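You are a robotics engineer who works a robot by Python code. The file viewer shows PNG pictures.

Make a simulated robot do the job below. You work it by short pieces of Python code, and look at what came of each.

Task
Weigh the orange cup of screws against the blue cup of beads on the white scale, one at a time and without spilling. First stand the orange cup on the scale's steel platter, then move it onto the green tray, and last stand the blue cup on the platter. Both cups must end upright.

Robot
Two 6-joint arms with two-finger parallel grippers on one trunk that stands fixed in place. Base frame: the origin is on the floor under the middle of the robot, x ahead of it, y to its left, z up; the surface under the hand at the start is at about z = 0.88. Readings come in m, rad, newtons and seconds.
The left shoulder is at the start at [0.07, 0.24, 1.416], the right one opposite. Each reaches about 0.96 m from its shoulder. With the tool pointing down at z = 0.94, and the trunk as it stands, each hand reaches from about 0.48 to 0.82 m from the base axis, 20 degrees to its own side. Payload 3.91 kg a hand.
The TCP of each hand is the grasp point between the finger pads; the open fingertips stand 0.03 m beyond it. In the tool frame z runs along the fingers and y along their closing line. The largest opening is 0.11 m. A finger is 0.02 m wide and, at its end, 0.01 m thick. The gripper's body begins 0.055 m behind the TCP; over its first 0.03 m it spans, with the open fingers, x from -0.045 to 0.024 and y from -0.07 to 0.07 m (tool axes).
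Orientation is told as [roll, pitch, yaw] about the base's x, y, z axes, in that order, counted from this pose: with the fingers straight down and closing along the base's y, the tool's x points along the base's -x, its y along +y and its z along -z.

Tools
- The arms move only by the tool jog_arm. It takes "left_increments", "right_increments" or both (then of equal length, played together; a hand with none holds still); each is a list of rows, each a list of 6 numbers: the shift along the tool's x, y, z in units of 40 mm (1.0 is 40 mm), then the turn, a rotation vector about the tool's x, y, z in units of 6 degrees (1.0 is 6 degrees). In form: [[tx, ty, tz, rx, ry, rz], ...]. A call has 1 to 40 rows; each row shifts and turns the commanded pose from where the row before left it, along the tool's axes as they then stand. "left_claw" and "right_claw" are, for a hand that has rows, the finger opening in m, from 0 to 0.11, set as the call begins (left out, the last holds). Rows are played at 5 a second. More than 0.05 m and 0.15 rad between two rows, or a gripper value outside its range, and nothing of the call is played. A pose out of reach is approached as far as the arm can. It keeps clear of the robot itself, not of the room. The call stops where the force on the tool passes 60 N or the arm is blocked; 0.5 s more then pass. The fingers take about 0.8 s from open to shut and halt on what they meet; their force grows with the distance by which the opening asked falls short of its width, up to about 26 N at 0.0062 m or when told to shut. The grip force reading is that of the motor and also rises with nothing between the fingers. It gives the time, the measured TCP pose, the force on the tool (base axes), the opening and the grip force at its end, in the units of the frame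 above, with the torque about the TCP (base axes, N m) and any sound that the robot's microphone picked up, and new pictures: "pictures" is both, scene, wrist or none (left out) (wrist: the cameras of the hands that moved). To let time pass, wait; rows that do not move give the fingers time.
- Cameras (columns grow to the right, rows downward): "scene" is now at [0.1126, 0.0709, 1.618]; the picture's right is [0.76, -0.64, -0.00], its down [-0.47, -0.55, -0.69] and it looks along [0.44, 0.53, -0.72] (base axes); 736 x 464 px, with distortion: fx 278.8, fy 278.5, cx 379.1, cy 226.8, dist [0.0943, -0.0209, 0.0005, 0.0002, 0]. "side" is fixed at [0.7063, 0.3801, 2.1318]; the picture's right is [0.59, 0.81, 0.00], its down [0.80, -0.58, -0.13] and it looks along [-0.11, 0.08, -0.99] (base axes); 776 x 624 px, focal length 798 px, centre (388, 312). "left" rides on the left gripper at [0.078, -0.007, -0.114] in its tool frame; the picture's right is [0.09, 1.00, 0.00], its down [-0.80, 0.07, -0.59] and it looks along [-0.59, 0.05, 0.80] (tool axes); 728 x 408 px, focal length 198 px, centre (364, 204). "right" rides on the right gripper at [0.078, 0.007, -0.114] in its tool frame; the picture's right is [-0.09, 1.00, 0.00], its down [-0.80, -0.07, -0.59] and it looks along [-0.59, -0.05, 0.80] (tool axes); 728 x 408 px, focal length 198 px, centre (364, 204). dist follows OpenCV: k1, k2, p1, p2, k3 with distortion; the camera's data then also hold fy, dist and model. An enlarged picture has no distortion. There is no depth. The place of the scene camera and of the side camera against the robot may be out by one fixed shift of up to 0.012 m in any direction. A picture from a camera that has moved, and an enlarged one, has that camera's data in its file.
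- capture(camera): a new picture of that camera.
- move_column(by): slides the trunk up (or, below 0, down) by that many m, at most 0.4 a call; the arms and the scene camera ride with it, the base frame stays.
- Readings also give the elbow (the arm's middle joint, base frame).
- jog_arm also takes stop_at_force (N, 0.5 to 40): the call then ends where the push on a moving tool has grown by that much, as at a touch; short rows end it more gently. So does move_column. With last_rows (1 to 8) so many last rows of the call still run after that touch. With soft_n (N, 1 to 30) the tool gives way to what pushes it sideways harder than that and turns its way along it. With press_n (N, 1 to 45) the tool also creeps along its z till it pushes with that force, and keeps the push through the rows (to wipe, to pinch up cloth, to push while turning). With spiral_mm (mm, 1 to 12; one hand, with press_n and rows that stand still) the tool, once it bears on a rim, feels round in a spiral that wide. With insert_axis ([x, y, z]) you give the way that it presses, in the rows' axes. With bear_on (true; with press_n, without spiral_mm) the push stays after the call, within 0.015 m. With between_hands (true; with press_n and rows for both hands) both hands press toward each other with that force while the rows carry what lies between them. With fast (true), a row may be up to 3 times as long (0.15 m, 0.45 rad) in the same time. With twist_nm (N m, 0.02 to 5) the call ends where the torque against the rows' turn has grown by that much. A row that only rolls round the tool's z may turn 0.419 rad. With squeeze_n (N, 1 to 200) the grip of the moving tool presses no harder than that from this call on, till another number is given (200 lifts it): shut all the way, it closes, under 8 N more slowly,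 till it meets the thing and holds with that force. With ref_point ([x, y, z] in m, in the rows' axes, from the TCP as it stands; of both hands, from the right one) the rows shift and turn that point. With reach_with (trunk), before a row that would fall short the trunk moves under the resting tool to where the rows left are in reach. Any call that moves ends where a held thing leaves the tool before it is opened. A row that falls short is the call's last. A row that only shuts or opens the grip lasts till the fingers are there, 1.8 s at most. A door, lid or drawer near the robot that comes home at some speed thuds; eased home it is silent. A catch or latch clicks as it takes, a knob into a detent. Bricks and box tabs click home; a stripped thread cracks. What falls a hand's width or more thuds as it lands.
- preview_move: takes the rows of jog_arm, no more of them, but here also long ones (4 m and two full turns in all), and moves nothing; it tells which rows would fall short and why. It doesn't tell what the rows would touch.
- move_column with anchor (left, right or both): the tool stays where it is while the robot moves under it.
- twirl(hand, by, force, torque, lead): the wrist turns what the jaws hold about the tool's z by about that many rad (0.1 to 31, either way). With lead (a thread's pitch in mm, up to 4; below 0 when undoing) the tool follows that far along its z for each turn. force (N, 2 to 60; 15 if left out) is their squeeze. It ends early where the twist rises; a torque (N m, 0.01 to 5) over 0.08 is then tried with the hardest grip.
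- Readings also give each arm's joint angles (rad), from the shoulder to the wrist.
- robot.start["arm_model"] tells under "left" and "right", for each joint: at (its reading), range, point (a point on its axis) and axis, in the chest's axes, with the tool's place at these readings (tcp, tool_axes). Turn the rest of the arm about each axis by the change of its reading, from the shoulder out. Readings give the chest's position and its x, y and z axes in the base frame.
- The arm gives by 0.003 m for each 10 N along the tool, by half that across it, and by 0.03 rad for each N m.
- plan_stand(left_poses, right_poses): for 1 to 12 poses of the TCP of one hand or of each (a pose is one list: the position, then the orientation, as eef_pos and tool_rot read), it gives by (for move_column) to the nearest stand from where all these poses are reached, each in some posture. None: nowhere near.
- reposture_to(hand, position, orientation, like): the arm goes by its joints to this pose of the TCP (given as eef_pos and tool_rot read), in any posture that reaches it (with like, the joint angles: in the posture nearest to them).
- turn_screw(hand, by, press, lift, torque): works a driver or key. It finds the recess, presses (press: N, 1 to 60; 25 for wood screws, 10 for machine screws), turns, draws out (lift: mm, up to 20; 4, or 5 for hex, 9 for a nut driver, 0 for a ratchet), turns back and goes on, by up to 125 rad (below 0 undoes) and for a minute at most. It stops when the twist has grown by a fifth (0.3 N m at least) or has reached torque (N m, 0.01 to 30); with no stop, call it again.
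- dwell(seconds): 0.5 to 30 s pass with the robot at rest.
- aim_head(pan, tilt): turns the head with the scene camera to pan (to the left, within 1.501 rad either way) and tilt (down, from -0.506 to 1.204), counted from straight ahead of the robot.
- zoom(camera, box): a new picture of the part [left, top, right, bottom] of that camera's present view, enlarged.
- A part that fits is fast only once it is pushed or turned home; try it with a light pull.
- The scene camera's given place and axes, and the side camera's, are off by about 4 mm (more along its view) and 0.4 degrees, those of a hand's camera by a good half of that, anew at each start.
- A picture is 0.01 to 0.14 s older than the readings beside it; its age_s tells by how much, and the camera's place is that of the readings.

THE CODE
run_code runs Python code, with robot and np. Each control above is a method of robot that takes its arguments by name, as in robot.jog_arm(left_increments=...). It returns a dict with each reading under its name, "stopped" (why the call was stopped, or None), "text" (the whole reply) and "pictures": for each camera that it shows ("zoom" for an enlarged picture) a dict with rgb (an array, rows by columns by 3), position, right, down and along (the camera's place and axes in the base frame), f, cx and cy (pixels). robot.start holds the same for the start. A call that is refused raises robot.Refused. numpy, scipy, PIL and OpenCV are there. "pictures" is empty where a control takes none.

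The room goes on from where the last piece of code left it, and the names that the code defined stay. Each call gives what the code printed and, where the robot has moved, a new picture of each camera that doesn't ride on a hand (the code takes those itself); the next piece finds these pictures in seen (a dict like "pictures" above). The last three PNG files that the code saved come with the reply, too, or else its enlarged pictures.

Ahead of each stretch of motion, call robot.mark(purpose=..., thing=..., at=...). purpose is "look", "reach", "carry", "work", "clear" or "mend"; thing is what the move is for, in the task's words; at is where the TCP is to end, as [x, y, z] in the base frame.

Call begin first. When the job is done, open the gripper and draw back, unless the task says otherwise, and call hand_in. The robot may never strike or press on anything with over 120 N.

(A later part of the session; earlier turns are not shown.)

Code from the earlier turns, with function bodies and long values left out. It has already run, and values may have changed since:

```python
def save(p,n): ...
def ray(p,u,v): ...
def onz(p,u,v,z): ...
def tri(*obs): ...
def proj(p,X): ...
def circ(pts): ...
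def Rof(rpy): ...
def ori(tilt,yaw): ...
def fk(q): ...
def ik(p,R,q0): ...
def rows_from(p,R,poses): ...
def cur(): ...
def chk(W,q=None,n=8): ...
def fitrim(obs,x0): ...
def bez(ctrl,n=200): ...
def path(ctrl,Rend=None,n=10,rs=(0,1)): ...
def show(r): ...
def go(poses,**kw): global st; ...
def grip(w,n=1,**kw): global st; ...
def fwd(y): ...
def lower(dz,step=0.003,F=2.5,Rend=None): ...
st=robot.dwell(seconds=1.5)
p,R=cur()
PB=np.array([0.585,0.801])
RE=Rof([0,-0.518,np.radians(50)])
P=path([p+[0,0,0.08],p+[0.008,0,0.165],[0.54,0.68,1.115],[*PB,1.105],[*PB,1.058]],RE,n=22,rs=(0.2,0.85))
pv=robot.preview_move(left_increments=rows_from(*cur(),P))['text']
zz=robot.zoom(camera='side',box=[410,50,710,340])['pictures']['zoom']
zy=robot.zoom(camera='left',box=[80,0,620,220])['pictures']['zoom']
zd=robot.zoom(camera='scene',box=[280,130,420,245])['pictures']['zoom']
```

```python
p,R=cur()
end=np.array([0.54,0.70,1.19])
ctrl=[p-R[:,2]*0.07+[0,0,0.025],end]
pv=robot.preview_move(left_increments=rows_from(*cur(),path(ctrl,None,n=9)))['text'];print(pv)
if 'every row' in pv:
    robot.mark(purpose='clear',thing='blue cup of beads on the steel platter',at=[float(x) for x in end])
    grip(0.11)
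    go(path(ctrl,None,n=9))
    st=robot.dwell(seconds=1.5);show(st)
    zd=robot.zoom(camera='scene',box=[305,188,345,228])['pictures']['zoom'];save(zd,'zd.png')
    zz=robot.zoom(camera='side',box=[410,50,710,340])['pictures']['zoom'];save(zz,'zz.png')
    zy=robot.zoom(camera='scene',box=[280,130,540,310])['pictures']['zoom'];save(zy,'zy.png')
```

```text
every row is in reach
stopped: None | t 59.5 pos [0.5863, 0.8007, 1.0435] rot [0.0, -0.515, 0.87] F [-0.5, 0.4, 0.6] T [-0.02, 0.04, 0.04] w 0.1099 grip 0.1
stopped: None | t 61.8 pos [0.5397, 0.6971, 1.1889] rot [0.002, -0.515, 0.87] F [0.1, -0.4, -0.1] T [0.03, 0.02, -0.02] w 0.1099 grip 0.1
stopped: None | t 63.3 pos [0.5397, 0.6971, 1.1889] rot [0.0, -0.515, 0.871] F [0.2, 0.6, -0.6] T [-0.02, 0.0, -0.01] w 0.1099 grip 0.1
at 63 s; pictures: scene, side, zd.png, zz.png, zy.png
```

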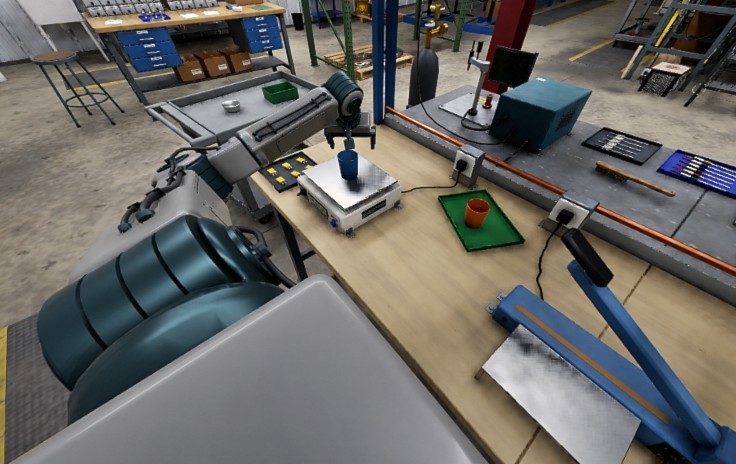

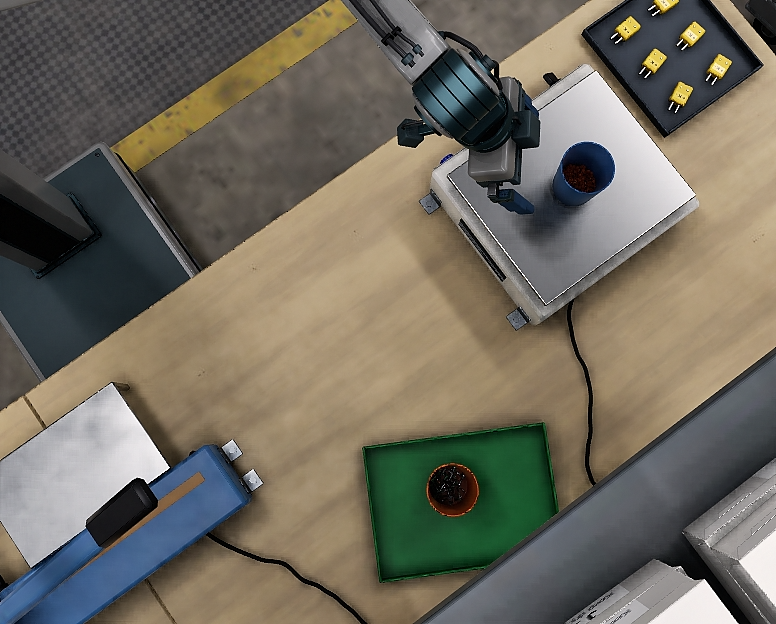

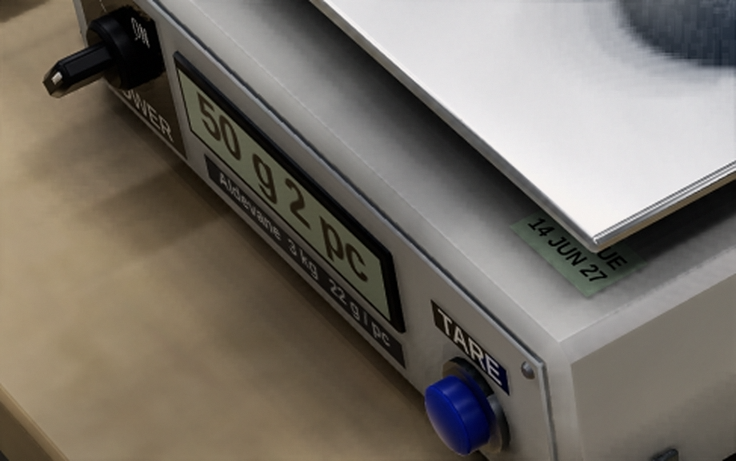

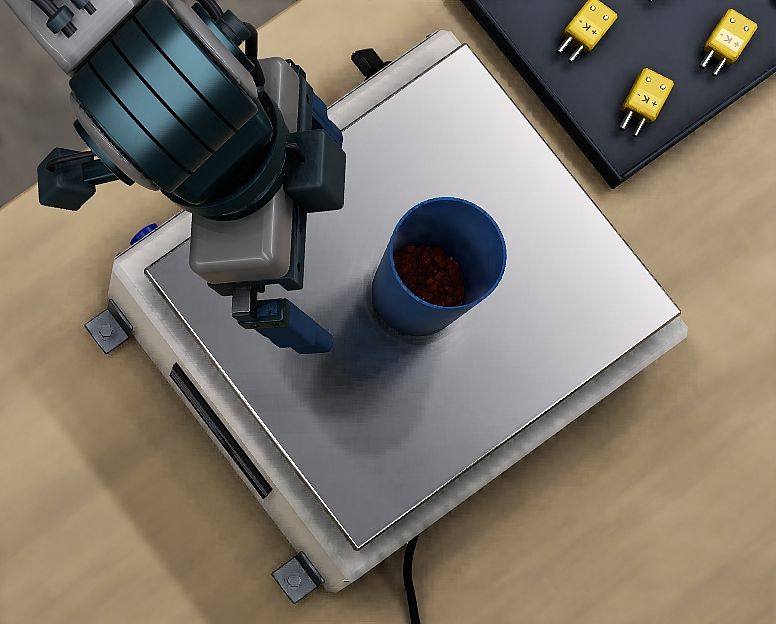

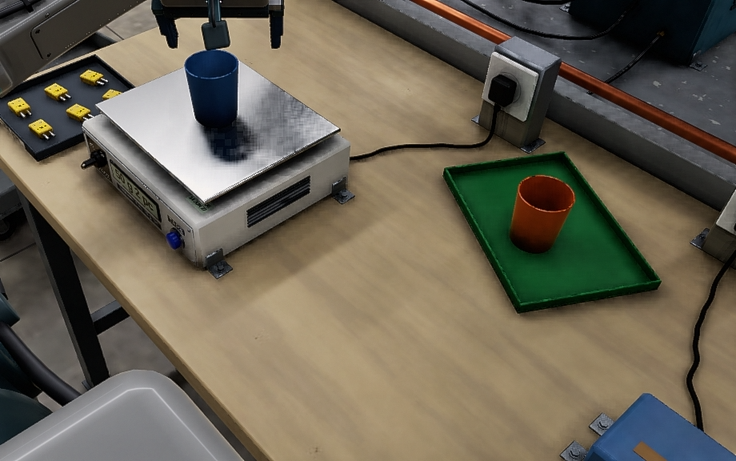

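Request:
hand_in()

```text
Handed in.
```

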